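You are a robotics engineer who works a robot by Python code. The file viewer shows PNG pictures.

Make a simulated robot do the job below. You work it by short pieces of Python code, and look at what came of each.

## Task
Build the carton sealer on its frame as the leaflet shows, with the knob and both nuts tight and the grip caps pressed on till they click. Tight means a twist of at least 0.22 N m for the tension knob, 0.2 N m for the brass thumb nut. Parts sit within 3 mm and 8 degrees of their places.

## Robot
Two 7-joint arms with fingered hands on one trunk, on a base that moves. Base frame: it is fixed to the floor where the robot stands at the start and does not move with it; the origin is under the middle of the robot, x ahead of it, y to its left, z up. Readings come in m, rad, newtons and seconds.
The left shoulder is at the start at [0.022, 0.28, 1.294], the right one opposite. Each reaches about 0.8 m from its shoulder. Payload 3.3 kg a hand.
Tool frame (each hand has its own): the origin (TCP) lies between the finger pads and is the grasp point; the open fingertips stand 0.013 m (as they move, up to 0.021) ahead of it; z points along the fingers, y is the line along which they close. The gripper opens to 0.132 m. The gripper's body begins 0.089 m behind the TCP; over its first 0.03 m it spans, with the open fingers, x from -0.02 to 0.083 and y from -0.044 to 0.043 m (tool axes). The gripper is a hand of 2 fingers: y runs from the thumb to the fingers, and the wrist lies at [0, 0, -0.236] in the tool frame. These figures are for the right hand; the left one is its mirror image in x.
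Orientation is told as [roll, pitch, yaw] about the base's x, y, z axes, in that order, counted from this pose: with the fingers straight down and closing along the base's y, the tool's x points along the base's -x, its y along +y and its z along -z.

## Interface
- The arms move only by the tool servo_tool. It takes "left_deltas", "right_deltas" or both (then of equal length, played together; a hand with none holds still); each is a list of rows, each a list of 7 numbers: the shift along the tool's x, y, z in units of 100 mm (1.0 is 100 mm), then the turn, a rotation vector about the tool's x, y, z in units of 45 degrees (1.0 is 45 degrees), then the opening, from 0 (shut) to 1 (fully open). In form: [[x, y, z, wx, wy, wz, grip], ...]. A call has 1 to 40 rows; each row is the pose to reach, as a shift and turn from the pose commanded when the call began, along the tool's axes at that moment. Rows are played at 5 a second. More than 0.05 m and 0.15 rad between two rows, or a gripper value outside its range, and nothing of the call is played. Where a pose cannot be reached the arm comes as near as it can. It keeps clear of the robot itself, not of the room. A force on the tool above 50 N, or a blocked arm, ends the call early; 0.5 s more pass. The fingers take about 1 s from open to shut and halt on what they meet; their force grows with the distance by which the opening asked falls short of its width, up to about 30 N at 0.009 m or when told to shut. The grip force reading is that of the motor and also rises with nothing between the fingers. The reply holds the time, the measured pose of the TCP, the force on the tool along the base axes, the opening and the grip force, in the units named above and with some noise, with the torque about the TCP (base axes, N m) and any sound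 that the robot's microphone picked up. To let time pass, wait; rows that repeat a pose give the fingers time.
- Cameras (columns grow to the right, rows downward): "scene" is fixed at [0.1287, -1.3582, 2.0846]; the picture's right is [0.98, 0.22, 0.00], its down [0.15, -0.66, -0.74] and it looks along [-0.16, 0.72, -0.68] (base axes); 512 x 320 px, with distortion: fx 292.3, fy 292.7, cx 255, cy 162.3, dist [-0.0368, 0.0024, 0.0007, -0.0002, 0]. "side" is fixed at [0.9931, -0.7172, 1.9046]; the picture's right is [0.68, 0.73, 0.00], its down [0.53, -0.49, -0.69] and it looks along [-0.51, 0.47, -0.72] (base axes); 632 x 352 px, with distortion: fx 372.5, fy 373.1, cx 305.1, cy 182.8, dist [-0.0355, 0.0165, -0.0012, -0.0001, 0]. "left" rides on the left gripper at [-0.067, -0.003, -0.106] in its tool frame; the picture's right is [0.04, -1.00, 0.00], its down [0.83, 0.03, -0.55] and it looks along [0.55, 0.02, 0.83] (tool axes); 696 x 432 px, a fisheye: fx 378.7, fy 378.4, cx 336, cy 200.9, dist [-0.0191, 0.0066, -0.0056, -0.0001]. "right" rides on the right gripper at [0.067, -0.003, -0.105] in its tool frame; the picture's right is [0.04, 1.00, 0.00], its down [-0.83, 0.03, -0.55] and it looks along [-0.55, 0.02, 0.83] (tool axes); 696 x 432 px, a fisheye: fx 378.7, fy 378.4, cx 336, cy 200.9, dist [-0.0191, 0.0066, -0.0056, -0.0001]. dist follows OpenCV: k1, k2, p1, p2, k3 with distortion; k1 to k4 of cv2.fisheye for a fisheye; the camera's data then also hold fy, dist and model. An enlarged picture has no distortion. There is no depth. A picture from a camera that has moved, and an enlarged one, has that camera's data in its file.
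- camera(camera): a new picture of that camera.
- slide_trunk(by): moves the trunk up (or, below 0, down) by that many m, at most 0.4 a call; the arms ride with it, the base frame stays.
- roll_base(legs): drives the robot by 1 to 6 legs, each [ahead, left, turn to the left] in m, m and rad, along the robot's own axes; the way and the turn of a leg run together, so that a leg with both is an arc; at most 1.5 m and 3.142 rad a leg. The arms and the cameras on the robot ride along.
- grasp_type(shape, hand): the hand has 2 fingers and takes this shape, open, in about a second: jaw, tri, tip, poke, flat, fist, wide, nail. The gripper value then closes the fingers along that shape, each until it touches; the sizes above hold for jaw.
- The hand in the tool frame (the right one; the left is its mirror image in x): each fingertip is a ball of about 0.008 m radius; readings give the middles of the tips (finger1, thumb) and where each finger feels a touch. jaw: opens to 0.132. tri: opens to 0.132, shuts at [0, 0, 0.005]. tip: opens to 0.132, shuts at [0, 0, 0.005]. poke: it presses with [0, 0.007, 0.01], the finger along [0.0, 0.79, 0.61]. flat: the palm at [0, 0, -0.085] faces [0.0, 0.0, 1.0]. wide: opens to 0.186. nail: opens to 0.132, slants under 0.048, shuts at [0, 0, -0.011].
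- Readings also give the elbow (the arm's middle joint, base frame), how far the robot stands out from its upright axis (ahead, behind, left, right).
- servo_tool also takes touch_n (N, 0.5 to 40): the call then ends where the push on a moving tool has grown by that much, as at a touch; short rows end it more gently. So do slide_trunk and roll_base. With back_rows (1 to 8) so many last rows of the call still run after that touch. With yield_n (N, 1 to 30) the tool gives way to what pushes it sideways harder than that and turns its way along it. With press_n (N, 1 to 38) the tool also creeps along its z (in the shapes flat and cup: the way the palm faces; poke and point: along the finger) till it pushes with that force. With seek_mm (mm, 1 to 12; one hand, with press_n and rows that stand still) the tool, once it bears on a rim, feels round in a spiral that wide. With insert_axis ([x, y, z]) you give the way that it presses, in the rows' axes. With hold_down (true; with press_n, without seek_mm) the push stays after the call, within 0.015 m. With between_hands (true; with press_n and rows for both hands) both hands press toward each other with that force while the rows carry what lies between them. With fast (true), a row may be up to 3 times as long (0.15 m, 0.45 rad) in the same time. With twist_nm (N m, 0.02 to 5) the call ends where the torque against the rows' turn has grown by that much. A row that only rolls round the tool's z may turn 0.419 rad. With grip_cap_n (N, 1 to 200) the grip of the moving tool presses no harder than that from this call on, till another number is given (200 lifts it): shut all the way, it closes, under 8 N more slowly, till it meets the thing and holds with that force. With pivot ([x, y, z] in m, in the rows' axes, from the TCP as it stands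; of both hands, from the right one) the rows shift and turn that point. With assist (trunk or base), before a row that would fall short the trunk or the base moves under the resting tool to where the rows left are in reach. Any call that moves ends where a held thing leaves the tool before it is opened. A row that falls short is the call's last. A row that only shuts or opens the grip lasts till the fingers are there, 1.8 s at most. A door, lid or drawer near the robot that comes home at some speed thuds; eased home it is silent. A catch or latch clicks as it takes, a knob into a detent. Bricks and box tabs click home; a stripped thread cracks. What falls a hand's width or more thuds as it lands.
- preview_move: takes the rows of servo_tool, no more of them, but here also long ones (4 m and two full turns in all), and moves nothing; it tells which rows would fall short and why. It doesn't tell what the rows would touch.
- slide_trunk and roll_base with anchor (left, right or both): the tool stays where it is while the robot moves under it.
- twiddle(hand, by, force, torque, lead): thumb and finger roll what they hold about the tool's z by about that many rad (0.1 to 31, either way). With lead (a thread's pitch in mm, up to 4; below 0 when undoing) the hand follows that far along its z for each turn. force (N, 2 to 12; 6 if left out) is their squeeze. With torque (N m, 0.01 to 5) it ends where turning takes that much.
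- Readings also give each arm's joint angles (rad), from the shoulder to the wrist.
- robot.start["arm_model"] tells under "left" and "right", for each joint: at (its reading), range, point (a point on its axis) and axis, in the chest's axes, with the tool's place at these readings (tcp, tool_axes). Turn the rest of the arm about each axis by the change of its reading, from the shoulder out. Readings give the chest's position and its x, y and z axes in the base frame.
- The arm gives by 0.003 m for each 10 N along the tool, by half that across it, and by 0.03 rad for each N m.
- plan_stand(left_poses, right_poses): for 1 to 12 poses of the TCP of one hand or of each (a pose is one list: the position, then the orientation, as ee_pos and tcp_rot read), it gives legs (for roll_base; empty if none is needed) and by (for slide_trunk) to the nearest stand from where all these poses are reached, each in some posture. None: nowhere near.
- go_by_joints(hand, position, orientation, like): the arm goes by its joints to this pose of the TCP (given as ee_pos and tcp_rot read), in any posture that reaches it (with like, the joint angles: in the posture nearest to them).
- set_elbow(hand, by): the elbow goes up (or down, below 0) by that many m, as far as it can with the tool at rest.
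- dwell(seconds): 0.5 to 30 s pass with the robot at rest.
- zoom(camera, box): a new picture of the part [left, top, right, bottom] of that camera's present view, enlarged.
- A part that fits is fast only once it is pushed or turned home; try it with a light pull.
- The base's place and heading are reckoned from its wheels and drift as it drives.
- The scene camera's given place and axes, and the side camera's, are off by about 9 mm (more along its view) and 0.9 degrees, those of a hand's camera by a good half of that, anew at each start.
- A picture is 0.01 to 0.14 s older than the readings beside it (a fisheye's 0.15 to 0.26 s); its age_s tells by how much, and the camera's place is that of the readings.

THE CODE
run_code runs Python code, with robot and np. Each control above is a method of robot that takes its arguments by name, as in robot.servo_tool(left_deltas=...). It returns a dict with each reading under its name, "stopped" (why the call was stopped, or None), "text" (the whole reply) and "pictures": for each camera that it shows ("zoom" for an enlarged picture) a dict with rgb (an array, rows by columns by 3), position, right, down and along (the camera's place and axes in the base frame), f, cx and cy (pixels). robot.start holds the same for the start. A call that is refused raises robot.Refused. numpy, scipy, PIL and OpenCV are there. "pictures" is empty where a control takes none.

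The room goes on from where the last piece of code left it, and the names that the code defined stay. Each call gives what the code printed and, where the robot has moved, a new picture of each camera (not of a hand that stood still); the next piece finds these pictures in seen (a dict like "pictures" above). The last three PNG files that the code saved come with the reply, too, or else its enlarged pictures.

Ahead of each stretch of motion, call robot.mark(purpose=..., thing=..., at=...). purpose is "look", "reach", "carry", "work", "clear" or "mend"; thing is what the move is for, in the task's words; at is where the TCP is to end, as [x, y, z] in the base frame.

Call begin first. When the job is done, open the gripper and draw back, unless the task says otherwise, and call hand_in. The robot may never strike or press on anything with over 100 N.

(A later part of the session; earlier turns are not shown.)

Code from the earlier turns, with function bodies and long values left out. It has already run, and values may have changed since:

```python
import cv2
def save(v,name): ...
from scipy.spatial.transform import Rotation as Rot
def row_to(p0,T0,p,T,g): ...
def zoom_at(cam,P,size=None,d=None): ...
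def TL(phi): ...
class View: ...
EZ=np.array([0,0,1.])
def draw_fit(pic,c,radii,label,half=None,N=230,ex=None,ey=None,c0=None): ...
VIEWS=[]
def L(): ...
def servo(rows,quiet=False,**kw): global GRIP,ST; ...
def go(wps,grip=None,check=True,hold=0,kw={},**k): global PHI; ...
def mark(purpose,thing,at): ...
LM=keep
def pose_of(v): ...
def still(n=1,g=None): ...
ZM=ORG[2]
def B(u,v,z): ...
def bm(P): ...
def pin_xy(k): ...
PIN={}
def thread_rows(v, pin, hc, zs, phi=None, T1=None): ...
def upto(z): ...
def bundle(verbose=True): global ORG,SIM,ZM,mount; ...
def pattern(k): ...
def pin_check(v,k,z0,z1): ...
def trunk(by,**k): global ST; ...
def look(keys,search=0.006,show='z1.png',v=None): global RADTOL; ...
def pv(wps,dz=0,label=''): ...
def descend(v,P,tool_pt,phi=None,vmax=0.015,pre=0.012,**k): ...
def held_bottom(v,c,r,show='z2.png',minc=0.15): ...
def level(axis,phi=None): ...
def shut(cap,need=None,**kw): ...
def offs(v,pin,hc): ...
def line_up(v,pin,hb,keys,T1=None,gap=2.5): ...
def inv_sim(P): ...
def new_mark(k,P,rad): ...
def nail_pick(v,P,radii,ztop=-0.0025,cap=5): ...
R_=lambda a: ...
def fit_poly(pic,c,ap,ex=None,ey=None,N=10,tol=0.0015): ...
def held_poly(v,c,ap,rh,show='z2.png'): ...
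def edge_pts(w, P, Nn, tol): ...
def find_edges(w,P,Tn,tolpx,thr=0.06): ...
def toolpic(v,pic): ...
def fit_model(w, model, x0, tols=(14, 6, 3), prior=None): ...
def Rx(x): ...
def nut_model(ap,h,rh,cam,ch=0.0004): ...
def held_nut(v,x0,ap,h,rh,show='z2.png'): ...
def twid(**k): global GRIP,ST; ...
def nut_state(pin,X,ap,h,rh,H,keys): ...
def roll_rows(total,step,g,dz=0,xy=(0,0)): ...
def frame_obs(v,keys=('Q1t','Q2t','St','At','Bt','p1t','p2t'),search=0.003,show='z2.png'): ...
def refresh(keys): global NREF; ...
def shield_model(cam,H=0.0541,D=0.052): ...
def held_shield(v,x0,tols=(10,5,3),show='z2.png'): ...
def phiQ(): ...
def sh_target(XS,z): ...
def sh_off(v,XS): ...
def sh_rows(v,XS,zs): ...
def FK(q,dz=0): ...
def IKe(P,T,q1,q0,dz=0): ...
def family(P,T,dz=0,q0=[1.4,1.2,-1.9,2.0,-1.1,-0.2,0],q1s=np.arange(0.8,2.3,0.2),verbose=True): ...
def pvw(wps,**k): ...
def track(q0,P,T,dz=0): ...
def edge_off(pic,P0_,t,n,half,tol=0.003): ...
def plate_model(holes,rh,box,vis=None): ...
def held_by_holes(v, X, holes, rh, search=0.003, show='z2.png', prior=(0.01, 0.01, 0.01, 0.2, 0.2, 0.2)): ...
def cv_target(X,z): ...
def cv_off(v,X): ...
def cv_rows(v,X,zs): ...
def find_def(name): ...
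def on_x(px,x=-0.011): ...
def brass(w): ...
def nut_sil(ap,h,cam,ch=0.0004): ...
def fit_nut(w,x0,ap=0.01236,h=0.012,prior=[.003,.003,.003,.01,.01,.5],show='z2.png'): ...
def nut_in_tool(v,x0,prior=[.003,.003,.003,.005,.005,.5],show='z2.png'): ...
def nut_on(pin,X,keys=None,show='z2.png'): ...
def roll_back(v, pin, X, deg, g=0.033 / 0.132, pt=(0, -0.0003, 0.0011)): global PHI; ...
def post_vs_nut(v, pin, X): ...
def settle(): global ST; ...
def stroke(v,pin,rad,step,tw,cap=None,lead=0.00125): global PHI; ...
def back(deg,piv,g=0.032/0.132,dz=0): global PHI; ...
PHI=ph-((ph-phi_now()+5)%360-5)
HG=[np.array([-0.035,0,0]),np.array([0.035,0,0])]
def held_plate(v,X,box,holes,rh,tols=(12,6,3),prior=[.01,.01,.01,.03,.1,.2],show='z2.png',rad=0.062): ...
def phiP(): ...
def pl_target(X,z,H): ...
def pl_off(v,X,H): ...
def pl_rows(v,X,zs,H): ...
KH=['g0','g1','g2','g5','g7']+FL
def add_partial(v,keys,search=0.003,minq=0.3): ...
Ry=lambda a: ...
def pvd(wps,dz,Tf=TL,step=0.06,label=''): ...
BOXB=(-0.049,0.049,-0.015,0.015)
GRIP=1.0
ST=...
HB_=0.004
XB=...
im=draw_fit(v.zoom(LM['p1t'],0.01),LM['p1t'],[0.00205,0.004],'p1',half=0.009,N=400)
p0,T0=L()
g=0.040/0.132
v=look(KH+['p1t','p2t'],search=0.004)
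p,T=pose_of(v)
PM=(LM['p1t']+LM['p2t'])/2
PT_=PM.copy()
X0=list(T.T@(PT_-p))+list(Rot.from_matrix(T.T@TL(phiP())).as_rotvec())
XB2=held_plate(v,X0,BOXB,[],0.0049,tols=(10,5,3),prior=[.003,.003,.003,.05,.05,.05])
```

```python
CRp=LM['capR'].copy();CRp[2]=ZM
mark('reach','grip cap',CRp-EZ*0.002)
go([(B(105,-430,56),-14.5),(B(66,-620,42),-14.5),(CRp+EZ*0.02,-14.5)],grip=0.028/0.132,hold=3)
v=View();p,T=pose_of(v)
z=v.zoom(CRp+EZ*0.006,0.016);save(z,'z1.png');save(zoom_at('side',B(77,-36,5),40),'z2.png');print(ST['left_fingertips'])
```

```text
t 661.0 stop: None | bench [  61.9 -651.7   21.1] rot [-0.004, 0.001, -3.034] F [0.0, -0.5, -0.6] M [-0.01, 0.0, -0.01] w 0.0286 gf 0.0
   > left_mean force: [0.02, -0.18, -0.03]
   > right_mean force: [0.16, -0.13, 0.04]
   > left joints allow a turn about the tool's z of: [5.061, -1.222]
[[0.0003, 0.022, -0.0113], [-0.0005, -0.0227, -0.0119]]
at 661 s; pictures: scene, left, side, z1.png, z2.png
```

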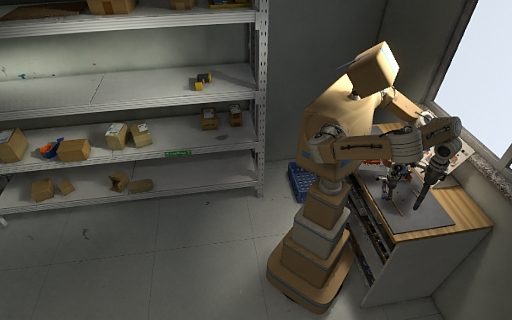

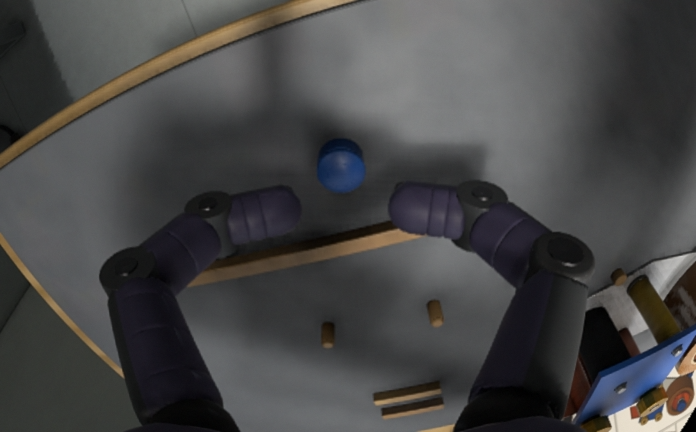

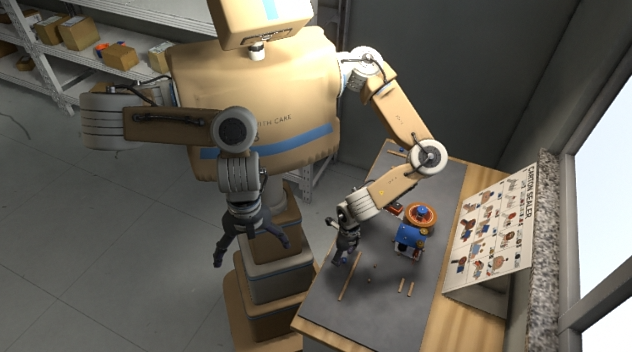

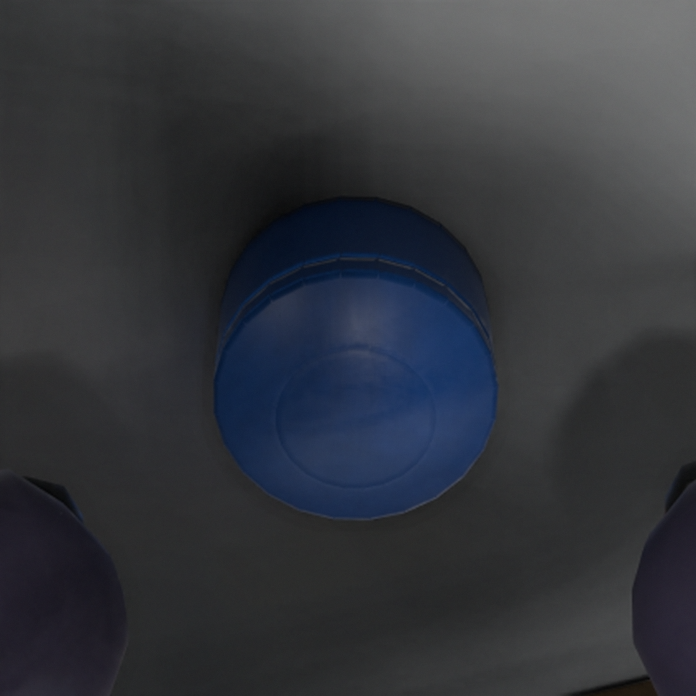

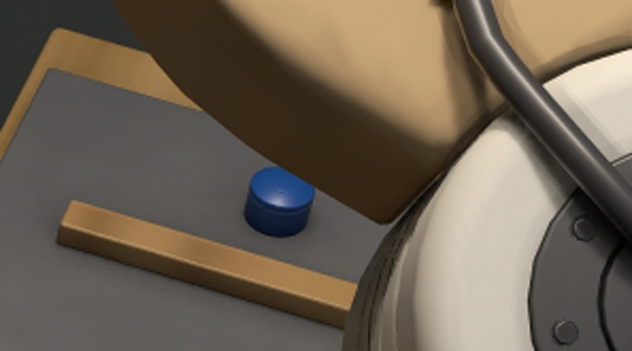

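```python
def blue(w):
    a=cv2.GaussianBlur(w['rgb'].astype(np.float32),(0,0),1.0);c=(a[...,2]-a[...,0])/(a.sum(2)+15)
    o=dict(w);o['rgb']=np.repeat((np.clip((c-0.1)/0.25,0,1)**2*255).astype(np.uint8)[...,None],3,2);return o
def cap_model(r,h,cam):
    # x[:3] is the middle of the cap's bottom
    def model(x,sel):
        R=Rx(x)
        if sel is None:
            d=R.T@(cam-x[:3]);return np.arctan2(d[1],d[0]),np.hypot(d[0],d[1])
        a0,dist=sel;al=np.arccos(r/dist);P=[];T_=[]
        for a in a0+np.linspace(-al,al,50)*0.92: P.append([r*np.cos(a),r*np.sin(a),-0.0002]);T_.append([-np.sin(a),np.cos(a),0])
        for a in a0+np.pi+np.linspace(-1,1,60)*(np.pi-al)*0.95: P.append([r*np.cos(a),r*np.sin(a),-h]);T_.append([-np.sin(a),np.cos(a),0])
        return x[:3]+np.array(P)@R.T,np.array(T_)@R.T
    return model
def fit_cap(v,x0,r,h,prior=[.003,.003,.003,.005,.005,.001],show='z2.png',tols=(30,12,5,3),quiet=False):
    p,T=pose_of(v);w=toolpic(v,v.zoom(p+T@(np.array(x0[:3])-[0,0,0.006]),0.016))
    x,q,im=fit_model(blue(w),cap_model(r,h,w['position']),x0,tols=tols,prior=prior)
    if show:
        m=(im[...,1]==255)&(im[...,0]==0);a=np.clip((w['rgb']/255.)**0.7*300,0,255).astype(np.uint8);a[m]=(0,255,0);save(a,show)
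    if not quiet: print('cap bottom',np.round(x[:3]*1000,2),np.round(np.degrees(x[3:5]),1),'q %.2f'%q,'bench',np.round(bm(p+T@x[:3]),2))
    return x,q
c0=T.T@(CRp-p)
for r_ in(0.0088,0.009,0.0092):
    for h_ in(0.010,0.011,0.012,0.013):
        print(r_,h_,end=' ');fit_cap(v,list(c0)+[0,0,0],r_,h_,prior=[.003,.003,.003,.001,.001,.001],show=None)
```

```text
0.0088 0.01 cap bottom [-4.14  0.84 17.5 ] [-0.  0.] q 0.91 bench [  58.8 -651.5    3.6]
0.0088 0.011 cap bottom [-2.99  0.88 20.24] [-0. -0.] q 0.87 bench [  59.9 -651.8    0.8]
0.0088 0.012 cap bottom [-1.69  0.97 23.26] [-0. -0.] q 0.61 bench [  61.1 -652.2   -2.2]
0.0088 0.013 cap bottom [-0.08  1.08 26.77] [-0. -0.] q 0.48 bench [  62.7 -652.7   -5.7]
0.009 0.01 cap bottom [-2.91  0.87 19.77] [-0.  0.] q 0.86 bench [  60.  -651.8    1.3]
0.009 0.011 cap bottom [-1.72  0.9  22.55] [-0. -0.] q 0.93 bench [  61.1 -652.1   -1.5]
0.009 0.012 cap bottom [-0.44  0.99 25.54] [ 0. -0.] q 0.63 bench [  62.3 -652.5   -4.5]
0.009 0.013 cap bottom [ 1.04  1.06 28.84] [-0. -0.] q 0.48 bench [  63.7 -652.9   -7.8]
0.0092 0.01 cap bottom [-1.71  0.92 21.98] [-0.  0.] q 0.77 bench [  61.1 -652.1   -0.9]
0.0092 0.011 cap bottom [-0.48  0.98 24.84] [-0.5 -0. ] q 0.97 bench [  62.3 -652.5   -3.8]
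0.0092 0.012 cap bottom [ 0.75  1.   27.71] [-0. -0.] q 0.71 bench [  63.5 -652.8   -6.7]
0.0092 0.013 cap bottom [ 2.19  1.09 30.97] [-0. -0.] q 0.52 bench [  64.9 -653.3   -9.9]
at 661 s; pictures: none, as the robot has not moved
```

```python
CR_,CH_=0.009,0.0106
def cap_pick(v,XK):
    p,T=pose_of(v);P=p+T@XK[:3];tg=P-TL(PHI)@np.array([0,-0.0006,0.0008])
    go([(tg,PHI)],base=pose_of(v),vmax=0.008,hold=2,kw=dict(touch_n=3))
    w=View();X,q=fit_cap(w,[0,-0.0006,0.0008,0,0,0],CR_,CH_,show='z1.png')
    assert np.hypot(X[0],X[1]+0.0006)<0.003 and q>0.6
    fix=[X[0]*10,(X[1]+0.0006)*10] if np.hypot(X[0],0.5*(X[1]+0.0006))>0.0008 else [0,0]
    servo([fix+[0,0,0,0,GRIP]]*4,press_n=2.5)
    if 'left_touch' not in ST['text']: servo(still(2),press_n=2.5)
    shut(7,press_n=2.5);print(ST['left_fingertips'])
    p0,T0=L();servo([row_to(p0,T0,p0+EZ*d,T0,0.0) for d in(0.003,0.009,0.014,0.016,0.016)]);print(ST['left_fingertips'])
    w=View();return fit_cap(w,[0,-0.0006,-0.0028,0,0,0],CR_,CH_,prior=[.003,.003,.002,.03,.03,.001])[0]
XK,q_=fit_cap(v,list(c0)+[0,0,0],CR_,CH_,show=None)
XK=cap_pick(v,XK)
```

```text
cap bottom [-2.22  0.93 21.4 ] [-0.5  0. ] q 0.97 bench [  60.6 -652.    -0.3]
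t 662.6 stop: None | bench [  60.8 -651.1   -0.3] rot [0.005, -0.002, -3.033] F [0.3, -0.4, -0.5] M [-0.03, 0.01, 0.01] w 0.0286 gf 0.0
   > left_mean force: [-0.01, 0.14, 0.29]
   > right_mean force: [0.39, -0.1, 0.24]
   > left joints allow a turn about the tool's z of: [5.061, -1.396]
cap bottom [0.46 0.58 0.21] [-0.1  1. ] q 0.96 bench [  60.9 -651.8   -1.9]
t 663.7 stop: None | bench [  59.5 -652.4   -1.6] rot [0.005, -0.002, -3.033] F [-0.2, 0.7, 1.8] M [0.01, -0.01, 0.01] w 0.0288 gf 0.1
   > left_mean force: [-0.07, -0.14, 0.55]
   > left_touch: [[0.0006, 0.0183, -0.0027], [-0.0006, -0.0234, -0.0028]]
   > right_mean force: [0.02, 0.1, 0.0]
   > left joints allow a turn about the tool's z of: [5.061, -1.396]
t 664.8 stop: None | bench [  59.4 -652.7   -1.9] rot [0.005, -0.002, -3.033] F [-0.2, 1.1, 0.3] M [-0.02, 0.01, 0.02] w 0.0161 gf 7.0
   > left_mean force: [-0.08, -0.66, 2.99]
   > left_touch: [[0.001, 0.009, -0.0112], [0.0002, -0.0121, -0.0099]]
   > right_mean force: [-0.19, -0.24, -0.04]
   > left joints allow a turn about the tool's z of: [5.061, -1.396]
[[0.0003, 0.0147, -0.0105], [0.0006, -0.0172, -0.012]]
t 666.0 stop: None | bench [  58.9 -651.8   14. ] rot [0.006, -0.002, -3.033] F [0.6, 0.8, -0.2] M [0.03, 0.02, -0.02] w 0.0134 gf 7.3
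   > left_touch: [[0.0002, 0.0081, -0.0112], [-0.0004, -0.0102, -0.0114]]
   > left joints allow a turn about the tool's z of: [5.061, -1.396]
[[-0.0002, 0.0142, -0.0109], [0.0001, -0.016, -0.011]]
cap bottom [ 1.99 -0.93 -2.27] [-0.7  0.6] q 0.75 bench [  61.8 -653.2   16.6]
at 666 s; pictures: scene, left, side, z1.png, z2.png
```

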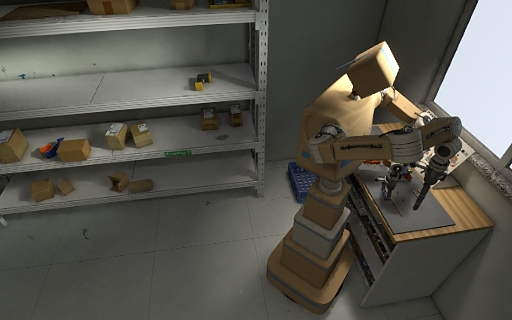

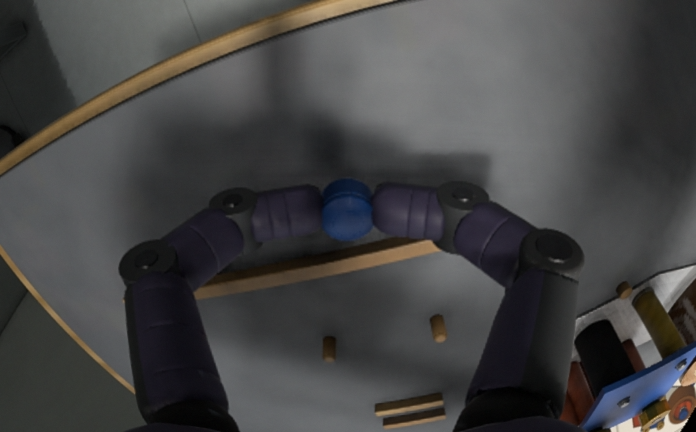

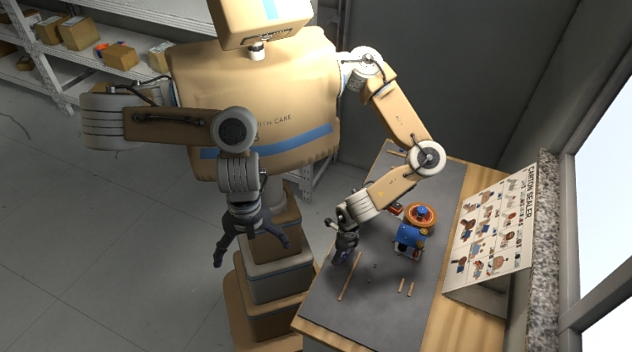

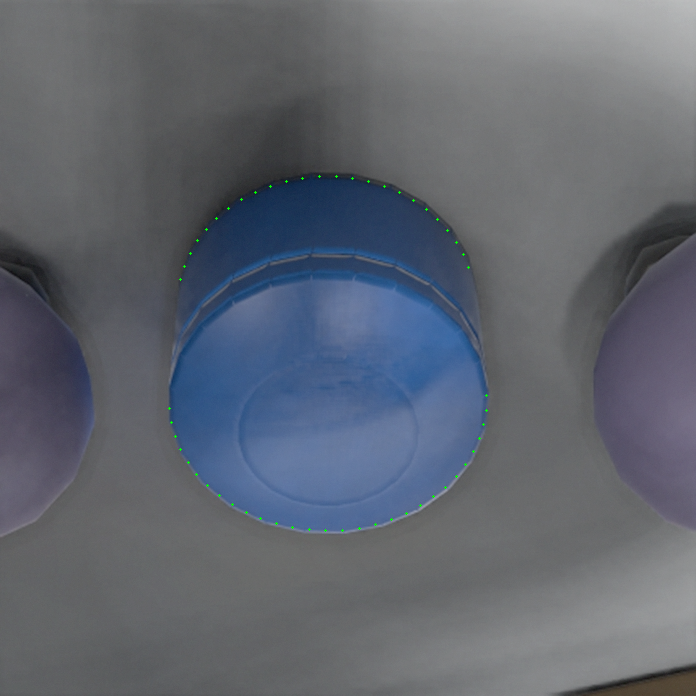

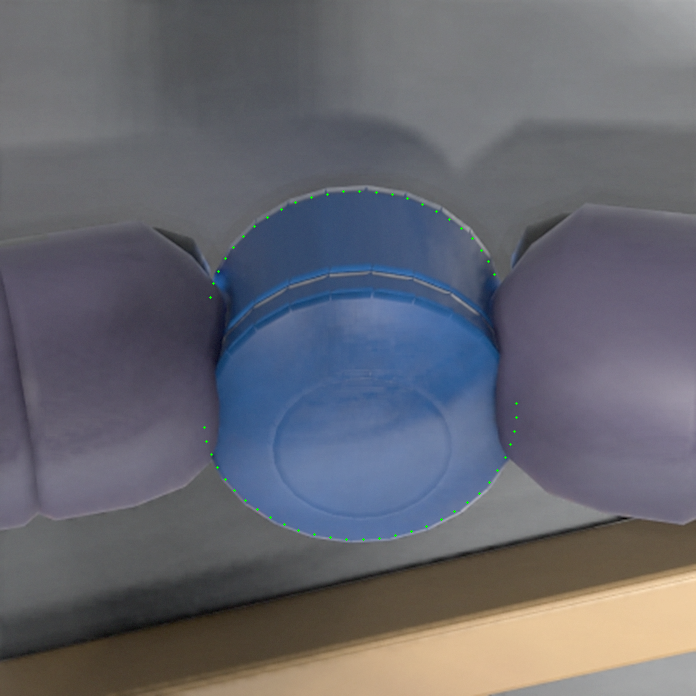

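```python
def cap_hover(pin,XK,wps,gap=8):
    tg=pin+EZ*gap/1000-TL(PHI)@XK[:3]
    go([(P,PHI) for P in wps]+[(tg+EZ*0.006,PHI),(tg,PHI)],vmax=0.022,smooth=0.02,hold=2)
    v=look(KH+['p1t','p2t'],search=0.004)
    X,q=fit_cap(v,XK,CR_,CH_,prior=[.002,.002,.001,.03,.03,.001]);print('off',np.round(offs(v,pin,X[:3]),2),ST['left_grip_force'])
    return v,X
mark('carry','grip cap',LM['p2t']-EZ*0.008)
v,XK=cap_hover(LM['p2t'].copy(),XK,[B(70,-620,30),B(135,-430,58)])
PIN['p1']=LM['p1t'];PIN['p2']=LM['p2t'];pin_check(v,'p2',34,39)
```

```text
t 669.7 stop: None | bench [ 151.5 -376.3   47.1] rot [-0.003, 0.006, -3.034] F [-0.3, 1.0, 0.3] M [-0.03, -0.04, -0.01] w 0.0129 gf 3.3
   > left_mean force: [0.31, -0.1, -0.08]
   > left_touch: [[0.0008, 0.0079, -0.0124], [0.0, -0.0099, -0.0117]]
   > right_mean force: [-0.01, 0.03, -0.46]
   > left joints allow a turn about the tool's z of: [3.84, -2.094]
rms 0.51 mount [-2.4 -0.  -7.3 -1.6 -5.6 -6. ] view d [ 0.6  0.5 -0.8  0.4  0.2 -0.4] last obs {'g1': 0.2, 'St': 0.2}
cap bottom [ 2.32 -0.74 -1.66] [-1.7  1.1] q 0.62 bench [ 154.2 -376.2   49.8]
off [ 1.6  -0.04  6.55] 3.3
p2 offset 0.11 dir 76 halfwidth 3.98
at 670 s; pictures: scene, left, side, z1.png, z2.png
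```

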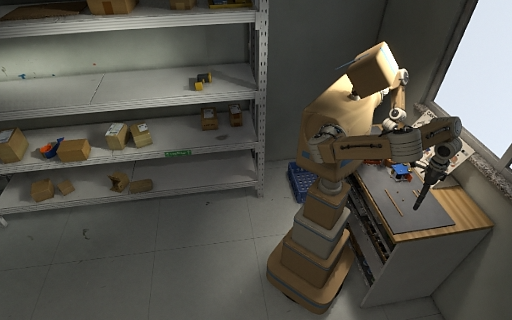

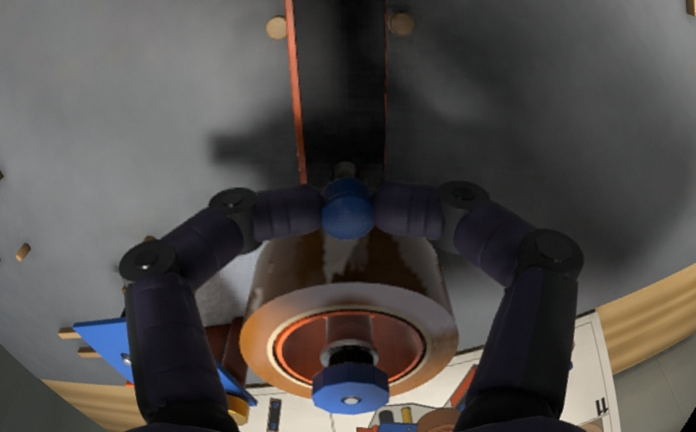

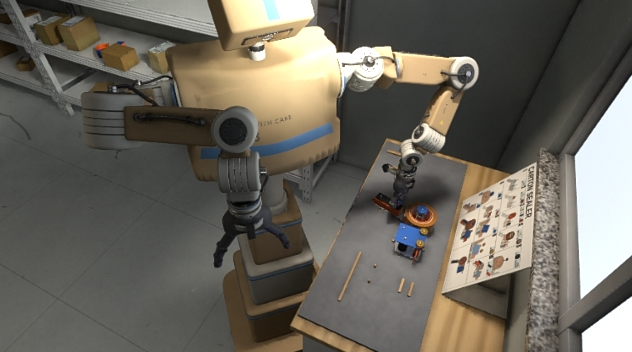

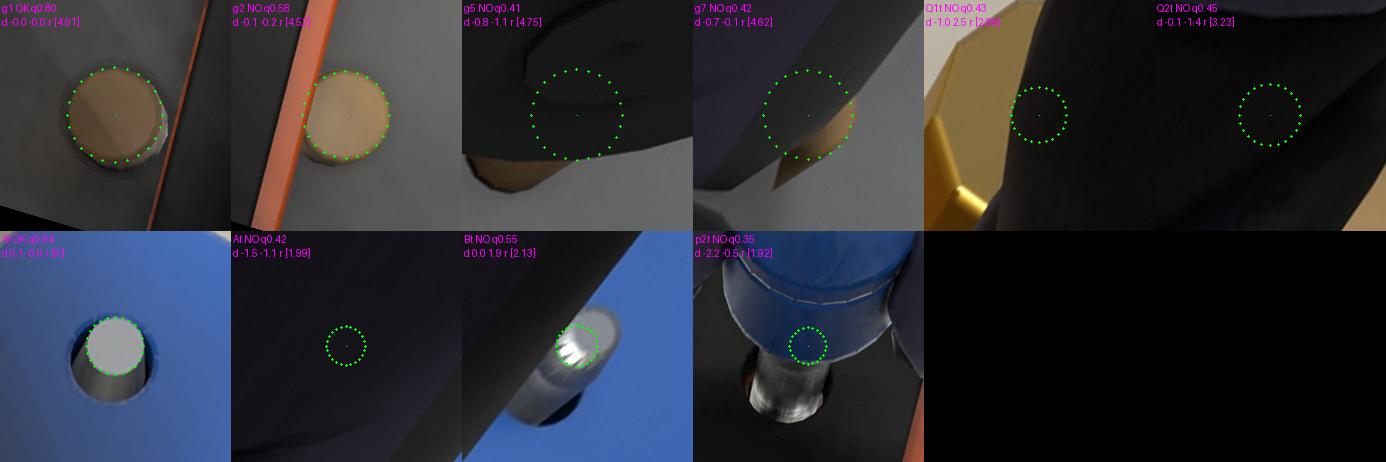

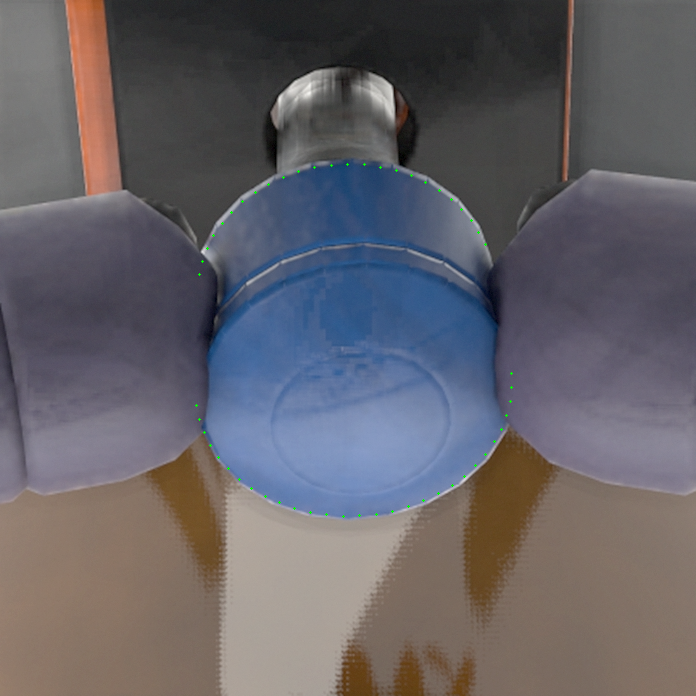

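```python
def cap_set(v,pin,XK):
    T1=TL(PHI);z0=bm(pin)[2]
    servo(thread_rows(v,pin,XK[:3],[z0+4,z0+2.5,z0+2.5,z0+2.5],T1=T1))
    v=look(KH,search=0.004,show=None);XK,q=fit_cap(v,XK,CR_,CH_,prior=[.002,.002,.0005,.03,.03,.001],show=None)
    o=offs(v,pin,XK[:3]);assert np.hypot(*o[:2])<2.5 and o[2]>0
    servo(thread_rows(v,pin,XK[:3],[z0+min(o[2]-0.3,2)]+list(z0-np.array([-1,0,1.5,3,4.5,6,7.5,9,9.8,9.8])),T1=T1),touch_n=2.5)
    v=look(KH,search=0.004,show=None);X,q=fit_cap(v,XK,CR_,CH_,prior=[.002,.002,.002,.03,.03,.001]);print('off',np.round(offs(v,pin,X[:3]),2))
    return v,X
v,XK2=cap_set(v,LM['p2t'].copy(),XK)
```

```text
now off (u,v,z) [ 1.6  -0.04  6.55]
t 670.6 stop: None | bench [ 150.3 -375.9   44.4] rot [-0.003, 0.006, -3.034] F [-0.3, 0.3, -0.1] M [-0.03, -0.02, -0.01] w 0.0129 gf 3.2
   > left_mean force: [0.15, 0.01, 0.32]
   > left_touch: [[0.0007, 0.0087, -0.0128], [0.0004, -0.0099, -0.0116]]
   > right_mean force: [0.46, -0.41, -0.05]
   > left joints allow a turn about the tool's z of: [3.84, -2.094]
rms 0.51 mount [-2.4 -0.  -7.3 -1.6 -5.6 -5.9] view d [ 0.8 -0.2 -0.6 -0.4 -0.2  0.5] last obs {'g1': 0.2, 'St': 0.2}
cap bottom [ 2.26 -0.69 -1.78] [-2.1  1.3] q 0.64 bench [ 153.3 -376.4   47. ]
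now off (u,v,z) [ 0.62 -0.16  3.72]
t 673.0 stop: None | bench [ 148.7 -376.1   31.3] rot [0.004, -0.004, -3.039] F [0.6, -0.7, -0.1] M [0.0, 0.03, 0.04] w 0.0131 gf 3.2
   > left_touch: [[0.0013, 0.0081, -0.0121], [0.0015, -0.0106, -0.0117]]
   > left joints allow a turn about the tool's z of: [3.84, -2.094]
rms 0.51 mount [-2.4 -0.  -7.3 -1.6 -5.6 -5.9] view d [ 0.2 -0.6 -0.2  0.7  0.  -0.6] last obs {'g1': 0.3, 'g2': 0.4, 'g7': 0.4, 'Bt': 0.7}
cap bottom [ 2.92 -0.65 -3.22] [-1.7  6.3] q 0.67 bench [ 153.2 -376.3   35.1]
off [ 0.6  -0.07 -8.19]
at 673 s; pictures: scene, left, side, z2.png
```

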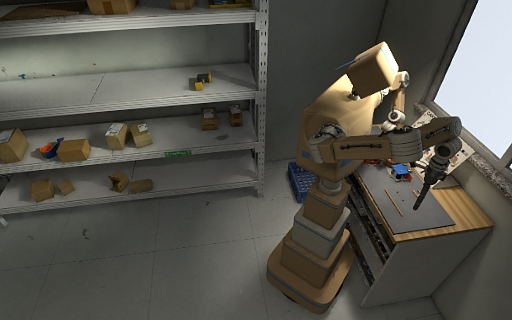

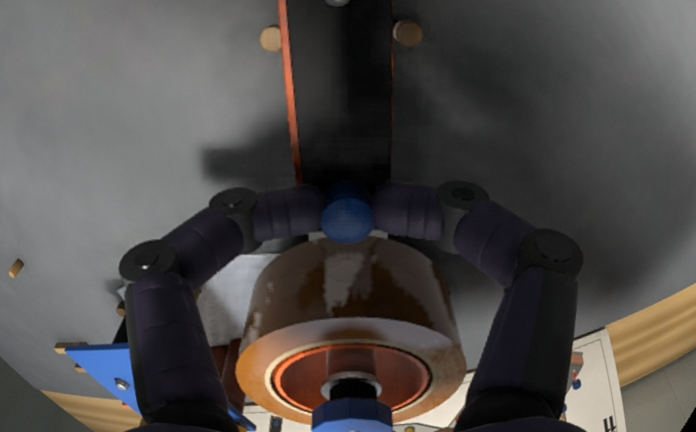

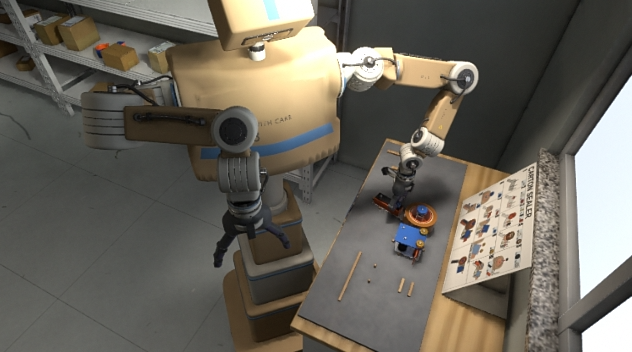

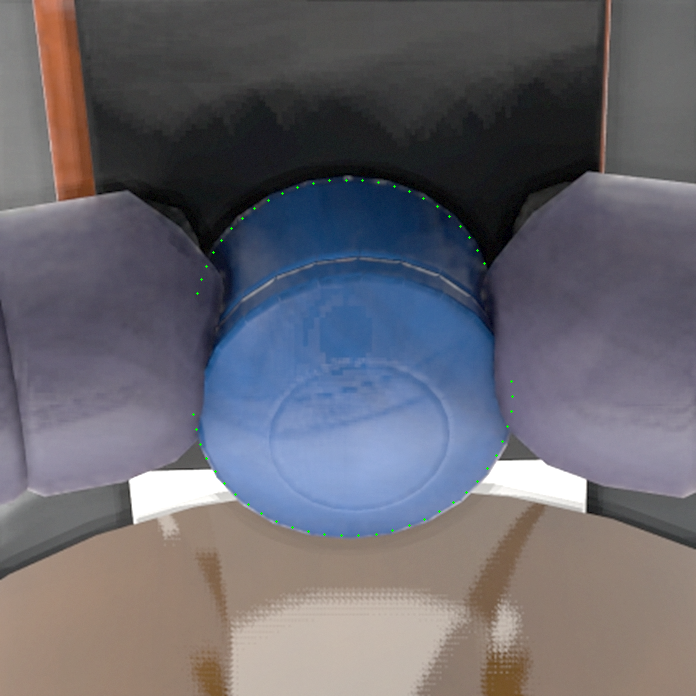

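```python
def sounds(): return [l for l in ST['text'].split('\n') if any(k in l.lower() for k in('sound','click','heard','microphone','crack','thud'))]
def cap_press(v,pin,force=22):
    p,T=pose_of(v);T1=TL(PHI);g=0.026/0.132
    at=lambda z,gg:row_to(p,T,np.array([pin[0],pin[1],ZM+z/1000])-T1@np.array([0,-0.0008,0]),T1,gg)
    z0=bm(p)[2]
    servo([[0,0,0,0,0,0,g],at(z0+4,g),at(z0+12,g),at(49,g),at(49,0.0),at(49,0.0)],grip_cap_n=20);print(sounds(),ST['left_fingertips'])
    w=look(KH,search=0.004,show=None);p2_,T2=pose_of(w);print('tcp over pin',np.round(offs(w,pin,[0,-0.0008,0]),2))
    return w
mark('work','grip cap',LM['p2t']+EZ*0.0)
v=cap_press(v,LM['p2t'].copy())
p,T=pose_of(v);c=T.T@(np.append(LM['p2t'][:2],ZM+0.035)-p)
X,q_=fit_cap(v,list(c)+[0,0,0],CR_,CH_,prior=[.001,.001,.002,.03,.03,.001]);save(zoom_at('side',LM['p2t'],50),'z1.png')
```

```text
t 676.6 stop: None | bench [ 150.4 -377.8   48. ] rot [0.004, 0.002, -3.039] F [0.7, 0.2, -0.2] M [0.0, 0.01, 0.04] w 0.0 gf 19.7
   > left_mean force: [-0.23, 0.11, 0.19]
   > right_mean force: [-0.07, -0.21, 0.13]
   > left joints allow a turn about the tool's z of: [3.84, -2.094]
[] [[0.0, 0.0035, -0.0109], [-0.0003, -0.0074, -0.0117]]
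rms 0.51 mount [-2.4 -0.  -7.3 -1.6 -5.5 -5.9] view d [ 1.1 -0.4 -0.6  1.5  0.1  0.3] last obs {'g1': 0.2, 'g7': 0.8, 'St': 0.8}
tcp over pin [-0.45 -0.23  4.99]
cap bottom [ 0.97 -1.81 14.17] [ 0.1 -0.5] q 0.35 bench [ 153.4 -375.7   34.1]
at 677 s; pictures: scene, left, side, z2.png, z1.png
```

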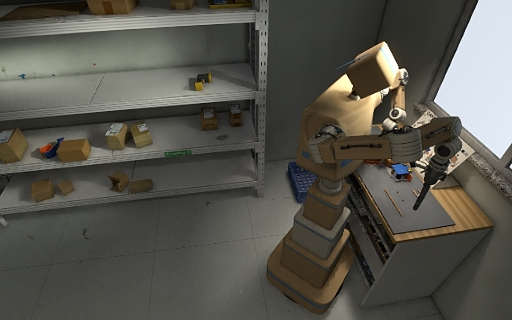

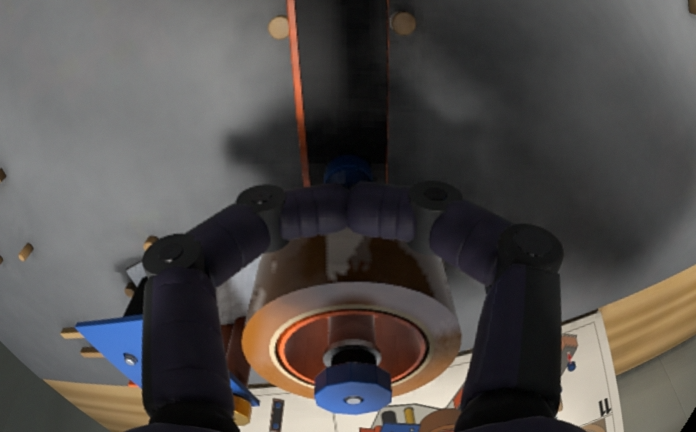

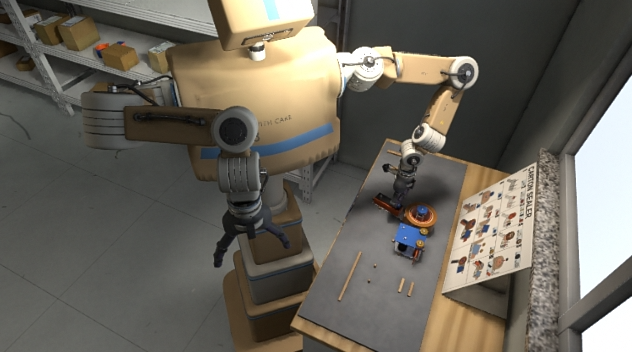

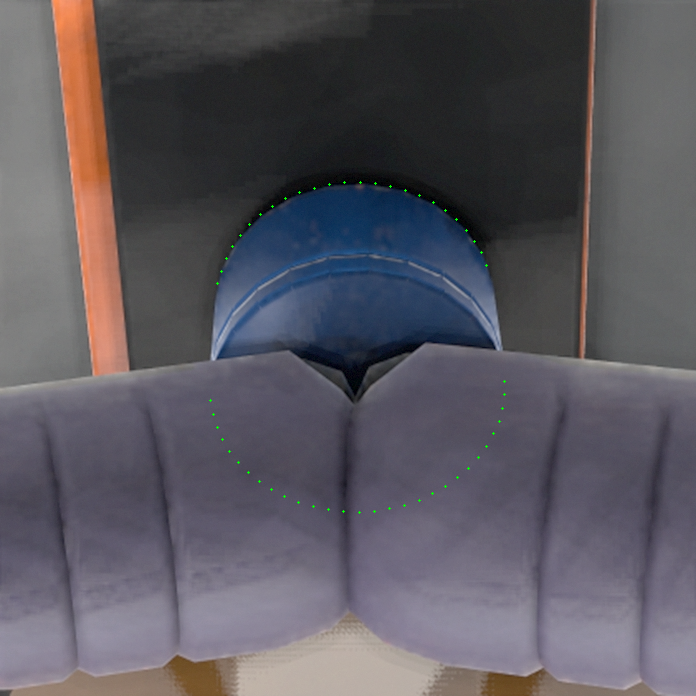

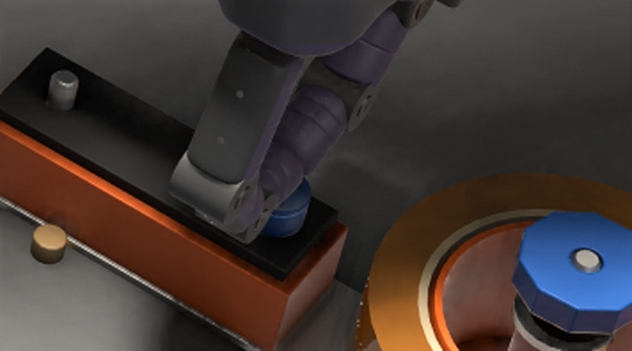

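```python
servo([[0.004,0,d/100,0,0,0,0.0] for d in[2,3.5]+list(np.arange(4.5,17,1.0))],touch_n=20)
print(sounds(),ST['left_fingertips']);print(ST['text'][:200],'...',ST['text'][-300:])
```

```text
t 679.4 stop: stopped in row 11 (left hand): the force on the tool changed by as much as was asked; the commanded pose now lies on the row's line, as far along as the tool got | bench [ 151.5 -378.8   43. ] rot [0.004, 0.002, -3.039] F [0.2, -0.9, 4.9] M [-0.02, -0.02, -0.01] w 0.0 gf 20.2
   > left joints allow a turn about the tool's z of: [3.84, -2.094]
   > heard: snap
   > stopped in row 11 (left hand): the force on the tool changed by as much as was asked; the commanded pose now lies on the row's line, as far along as the tool got
['heard: snap'] [[-0.0001, 0.0046, -0.0122], [0.0004, -0.0052, -0.0129]]
t: 679.4
left_ee_pos: [0.5979, 0.1169, 0.9047]
left_tcp_rot: [0.004, 0.002, -3.039]
left_contact_force: [0.2, -0.9, 4.9]
left_torque: [-0.02, -0.02, -0.01]
left_grip_width: 0.0
left_grip_force: 20.2
l ... position: [0.3043, -0.227, 1.4023]
chest axes: [[0.9073, -0.4204, -0.0036], [0.4204, 0.9073, -0.0012], [0.0038, -0.0004, 1.0]]
heard: snap
stopped in row 11 (left hand): the force on the tool changed by as much as was asked; the commanded pose now lies on the row's line, as far along as the tool got
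at 679 s; pictures: scene, left, side
```

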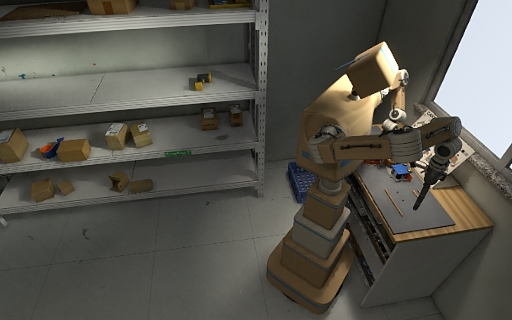

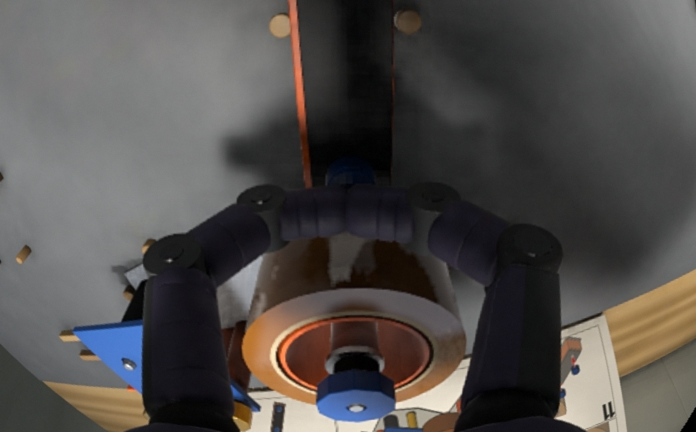

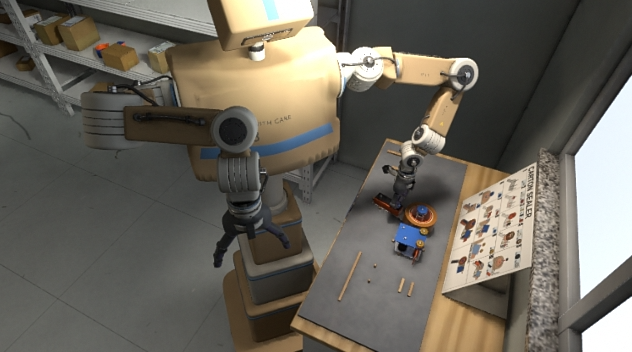

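```python
def cap_pull(pin):
    p0,T0=L();T1=TL(PHI);g=0.026/0.132
    servo([[0,0,-0.03,0,0,0,0.0],[0,0,-0.03,0,0,0,g],[0,0,-0.03,0,0,0,g]],quiet=True)
    v=look(KH,search=0.004,show=None);p,T=pose_of(v)
    at=lambda z:row_to(p,T,np.array([pin[0],pin[1],ZM+z/1000])-T1@np.array([0,-0.0008,0]),T1,g)
    servo([at(z) for z in(42,37,33.5,31.5,31.0,31.0)],touch_n=3)
    v=look(KH,search=0.004,show=None);p,T=pose_of(v);c=T.T@(np.append(pin[:2],ZM+0.0332)-p)
    X,q=fit_cap(v,list(c)+[0,0,0],CR_,CH_,prior=[.001,.001,.002,.02,.02,.001],show='z1.png')
    shut(8)
    F0=np.array(ST['left_contact_force'])
    servo([[0,0,-d/100,0,0,0,0.0] for d in(0.5,1,1.5,2,2.5,3,3)],touch_n=3);print('pull',np.array(ST['left_contact_force'])-F0,sounds())
    v=look(KH,search=0.004,show=None);p,T=pose_of(v);c=T.T@(np.append(pin[:2],ZM+0.0332)-p)
    X,q=fit_cap(v,list(c)+[0,0,0],CR_,CH_,prior=[.001,.001,.002,.02,.02,.001])
    return v
v=cap_pull(LM['p2t'].copy())
```

```text
rms 0.51 mount [-2.4 -0.  -7.3 -1.6 -5.5 -5.9] view d [-0.1 -0.8 -0.1 -0.1 -0.4 -0.6] last obs {'g1': 0.7, 'g2': 0.7, 'St': 0.2}
t 682.3 stop: None | bench [ 151.7 -377.4   31.9] rot [-0.006, -0.001, -3.031] F [0.5, -0.4, -0.3] M [-0.03, 0.0, 0.01] w 0.0244 gf 0.0
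   > left joints allow a turn about the tool's z of: [3.84, -2.094]
rms 0.51 mount [-2.4 -0.  -7.3 -1.6 -5.5 -5.9] view d [-0.6 -1.2 -0.3 -0.4  0.2  0. ] last obs {'g1': 0.1}
cap bottom [-0.2  -1.13 -3.58] [-0.2  6.2] q 0.76 bench [ 152.8 -376.2   35.1]
t 683.5 stop: None | bench [ 151.7 -377.3   31.9] rot [-0.006, -0.001, -3.031] F [0.1, 0.3, -0.2] M [-0.01, 0.01, 0.01] w 0.022 gf 8.1
   > left_mean force: [0.2, -0.19, 0.44]
   > left_touch: [[0.0001, 0.0148, -0.0039], [-0.0002, -0.0149, -0.0034]]
   > right_mean force: [0.27, 0.14, 0.01]
   > left joints allow a turn about the tool's z of: [3.84, -2.094]
t 685.0 stop: stopped in row 5 (left hand): the force on the tool changed by as much as was asked; the commanded pose now lies on the row's line, as far along as the tool got | bench [ 152.1 -377.2   31.8] rot [-0.006, -0.001, -3.031] F [0.7, 0.7, -0.6] M [0.01, 0.01, 0.0] w 0.0218 gf 7.9
   > left_touch: [[-0.0001, 0.0149, -0.0037], [0.0006, -0.0147, -0.0031]]
   > left joints allow a turn about the tool's z of: [3.84, -2.094]
   > stopped in row 5 (left hand): the force on the tool changed by as much as was asked; the commanded pose now lies on the row's line, as far along as the tool got
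pull [ 0.6  0.4 -0.4] []
rms 0.51 mount [-2.4 -0.  -7.3 -1.6 -5.6 -5.8] view d [-0.6 -1.2 -0.3 -0.4  0.2  0. ] last obs {'g1': 0.2}
cap bottom [-0.57 -0.93 -3.69] [0.  5.7] q 0.80 bench [ 152.7 -376.1   35.2]
at 685 s; pictures: scene, left, side, z1.png, z2.png
```

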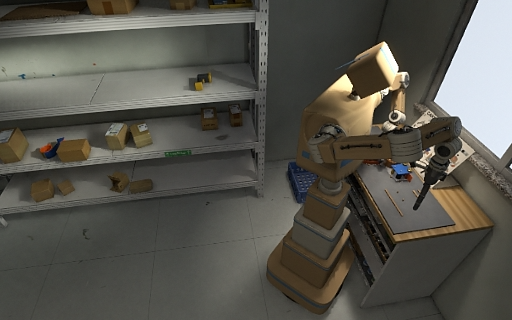

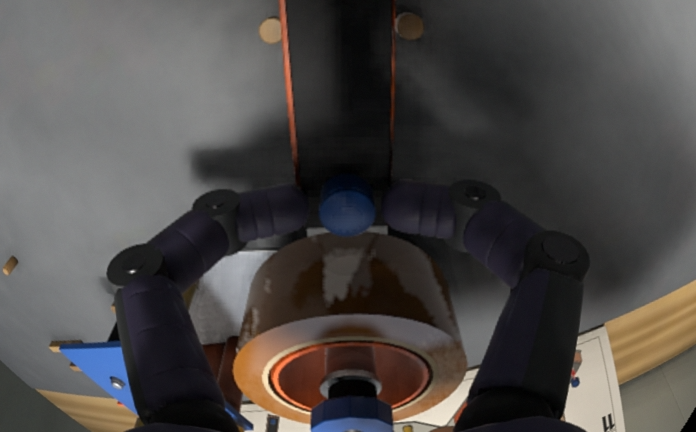

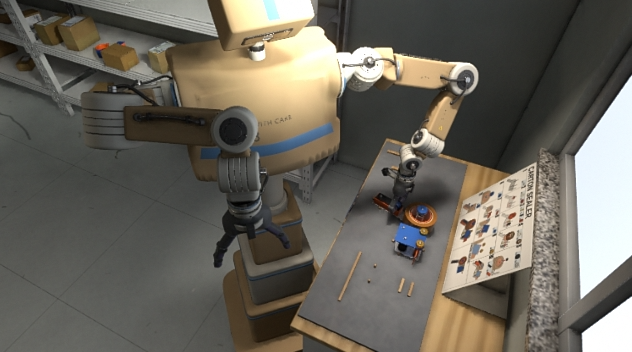

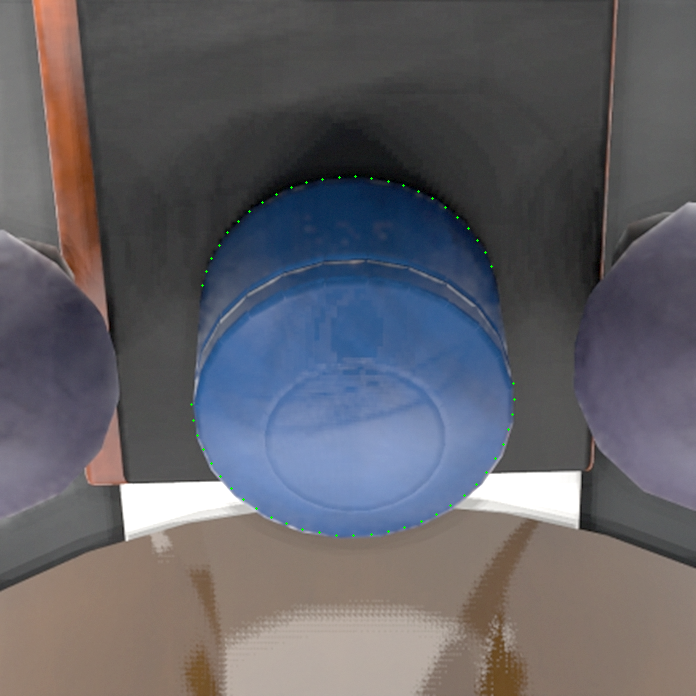

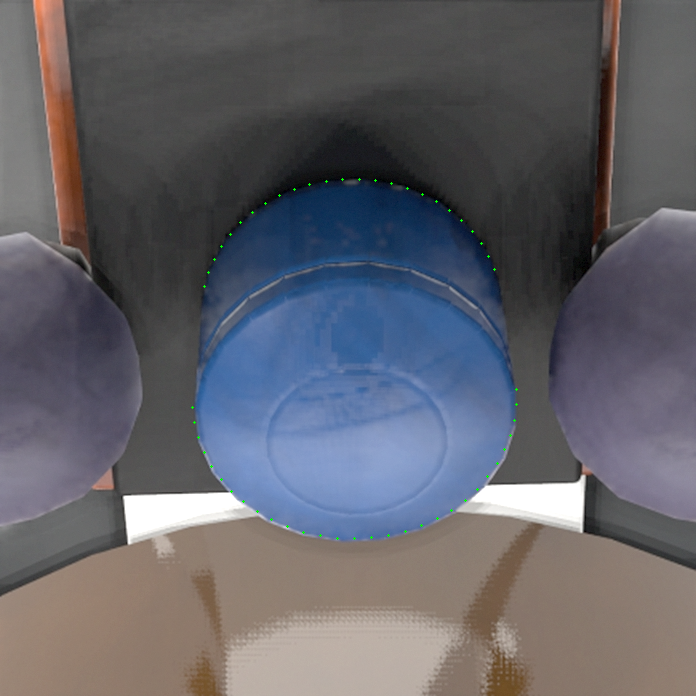

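```python
mark('clear','grip cap',upto(56))
p0,T0=L();g=0.028/0.132
servo([[0,0,0,0,0,0,g]]+[row_to(p0,T0,p0+EZ*d,T0,g) for d in(0.004,0.014,0.024)],quiet=True)
CLp=LM['capL'].copy();CLp[2]=ZM
mark('reach','grip cap',CLp-EZ*0.002)
go([(B(138,-310,60),-22),(B(84,-75,44),-58),(CLp+EZ*0.02,-62)],hold=3)
v=View();p,T=pose_of(v);c0=T.T@(CLp-p)
XK,q_=fit_cap(v,list(c0)+[0,0,0],CR_,CH_,tols=(60,30,12,5,3))
```

```text
t 689.5 stop: None | bench [ 75.3 -34.3  20. ] rot [0.007, 0.002, 2.422] F [-0.2, 0.3, 0.3] M [-0.03, 0.02, -0.01] w 0.0288 gf 0.1
   > left_mean force: [0.13, -0.29, -0.05]
   > right_mean force: [0.02, -0.02, -0.17]
   > left joints allow a turn about the tool's z of: [3.142, -3.142]
cap bottom [ 2.05 -0.57 21.25] [0.3 0.1] q 0.84 bench [ 76.8 -37.   -0.7]
at 689 s; pictures: scene, left, side, z2.png
```

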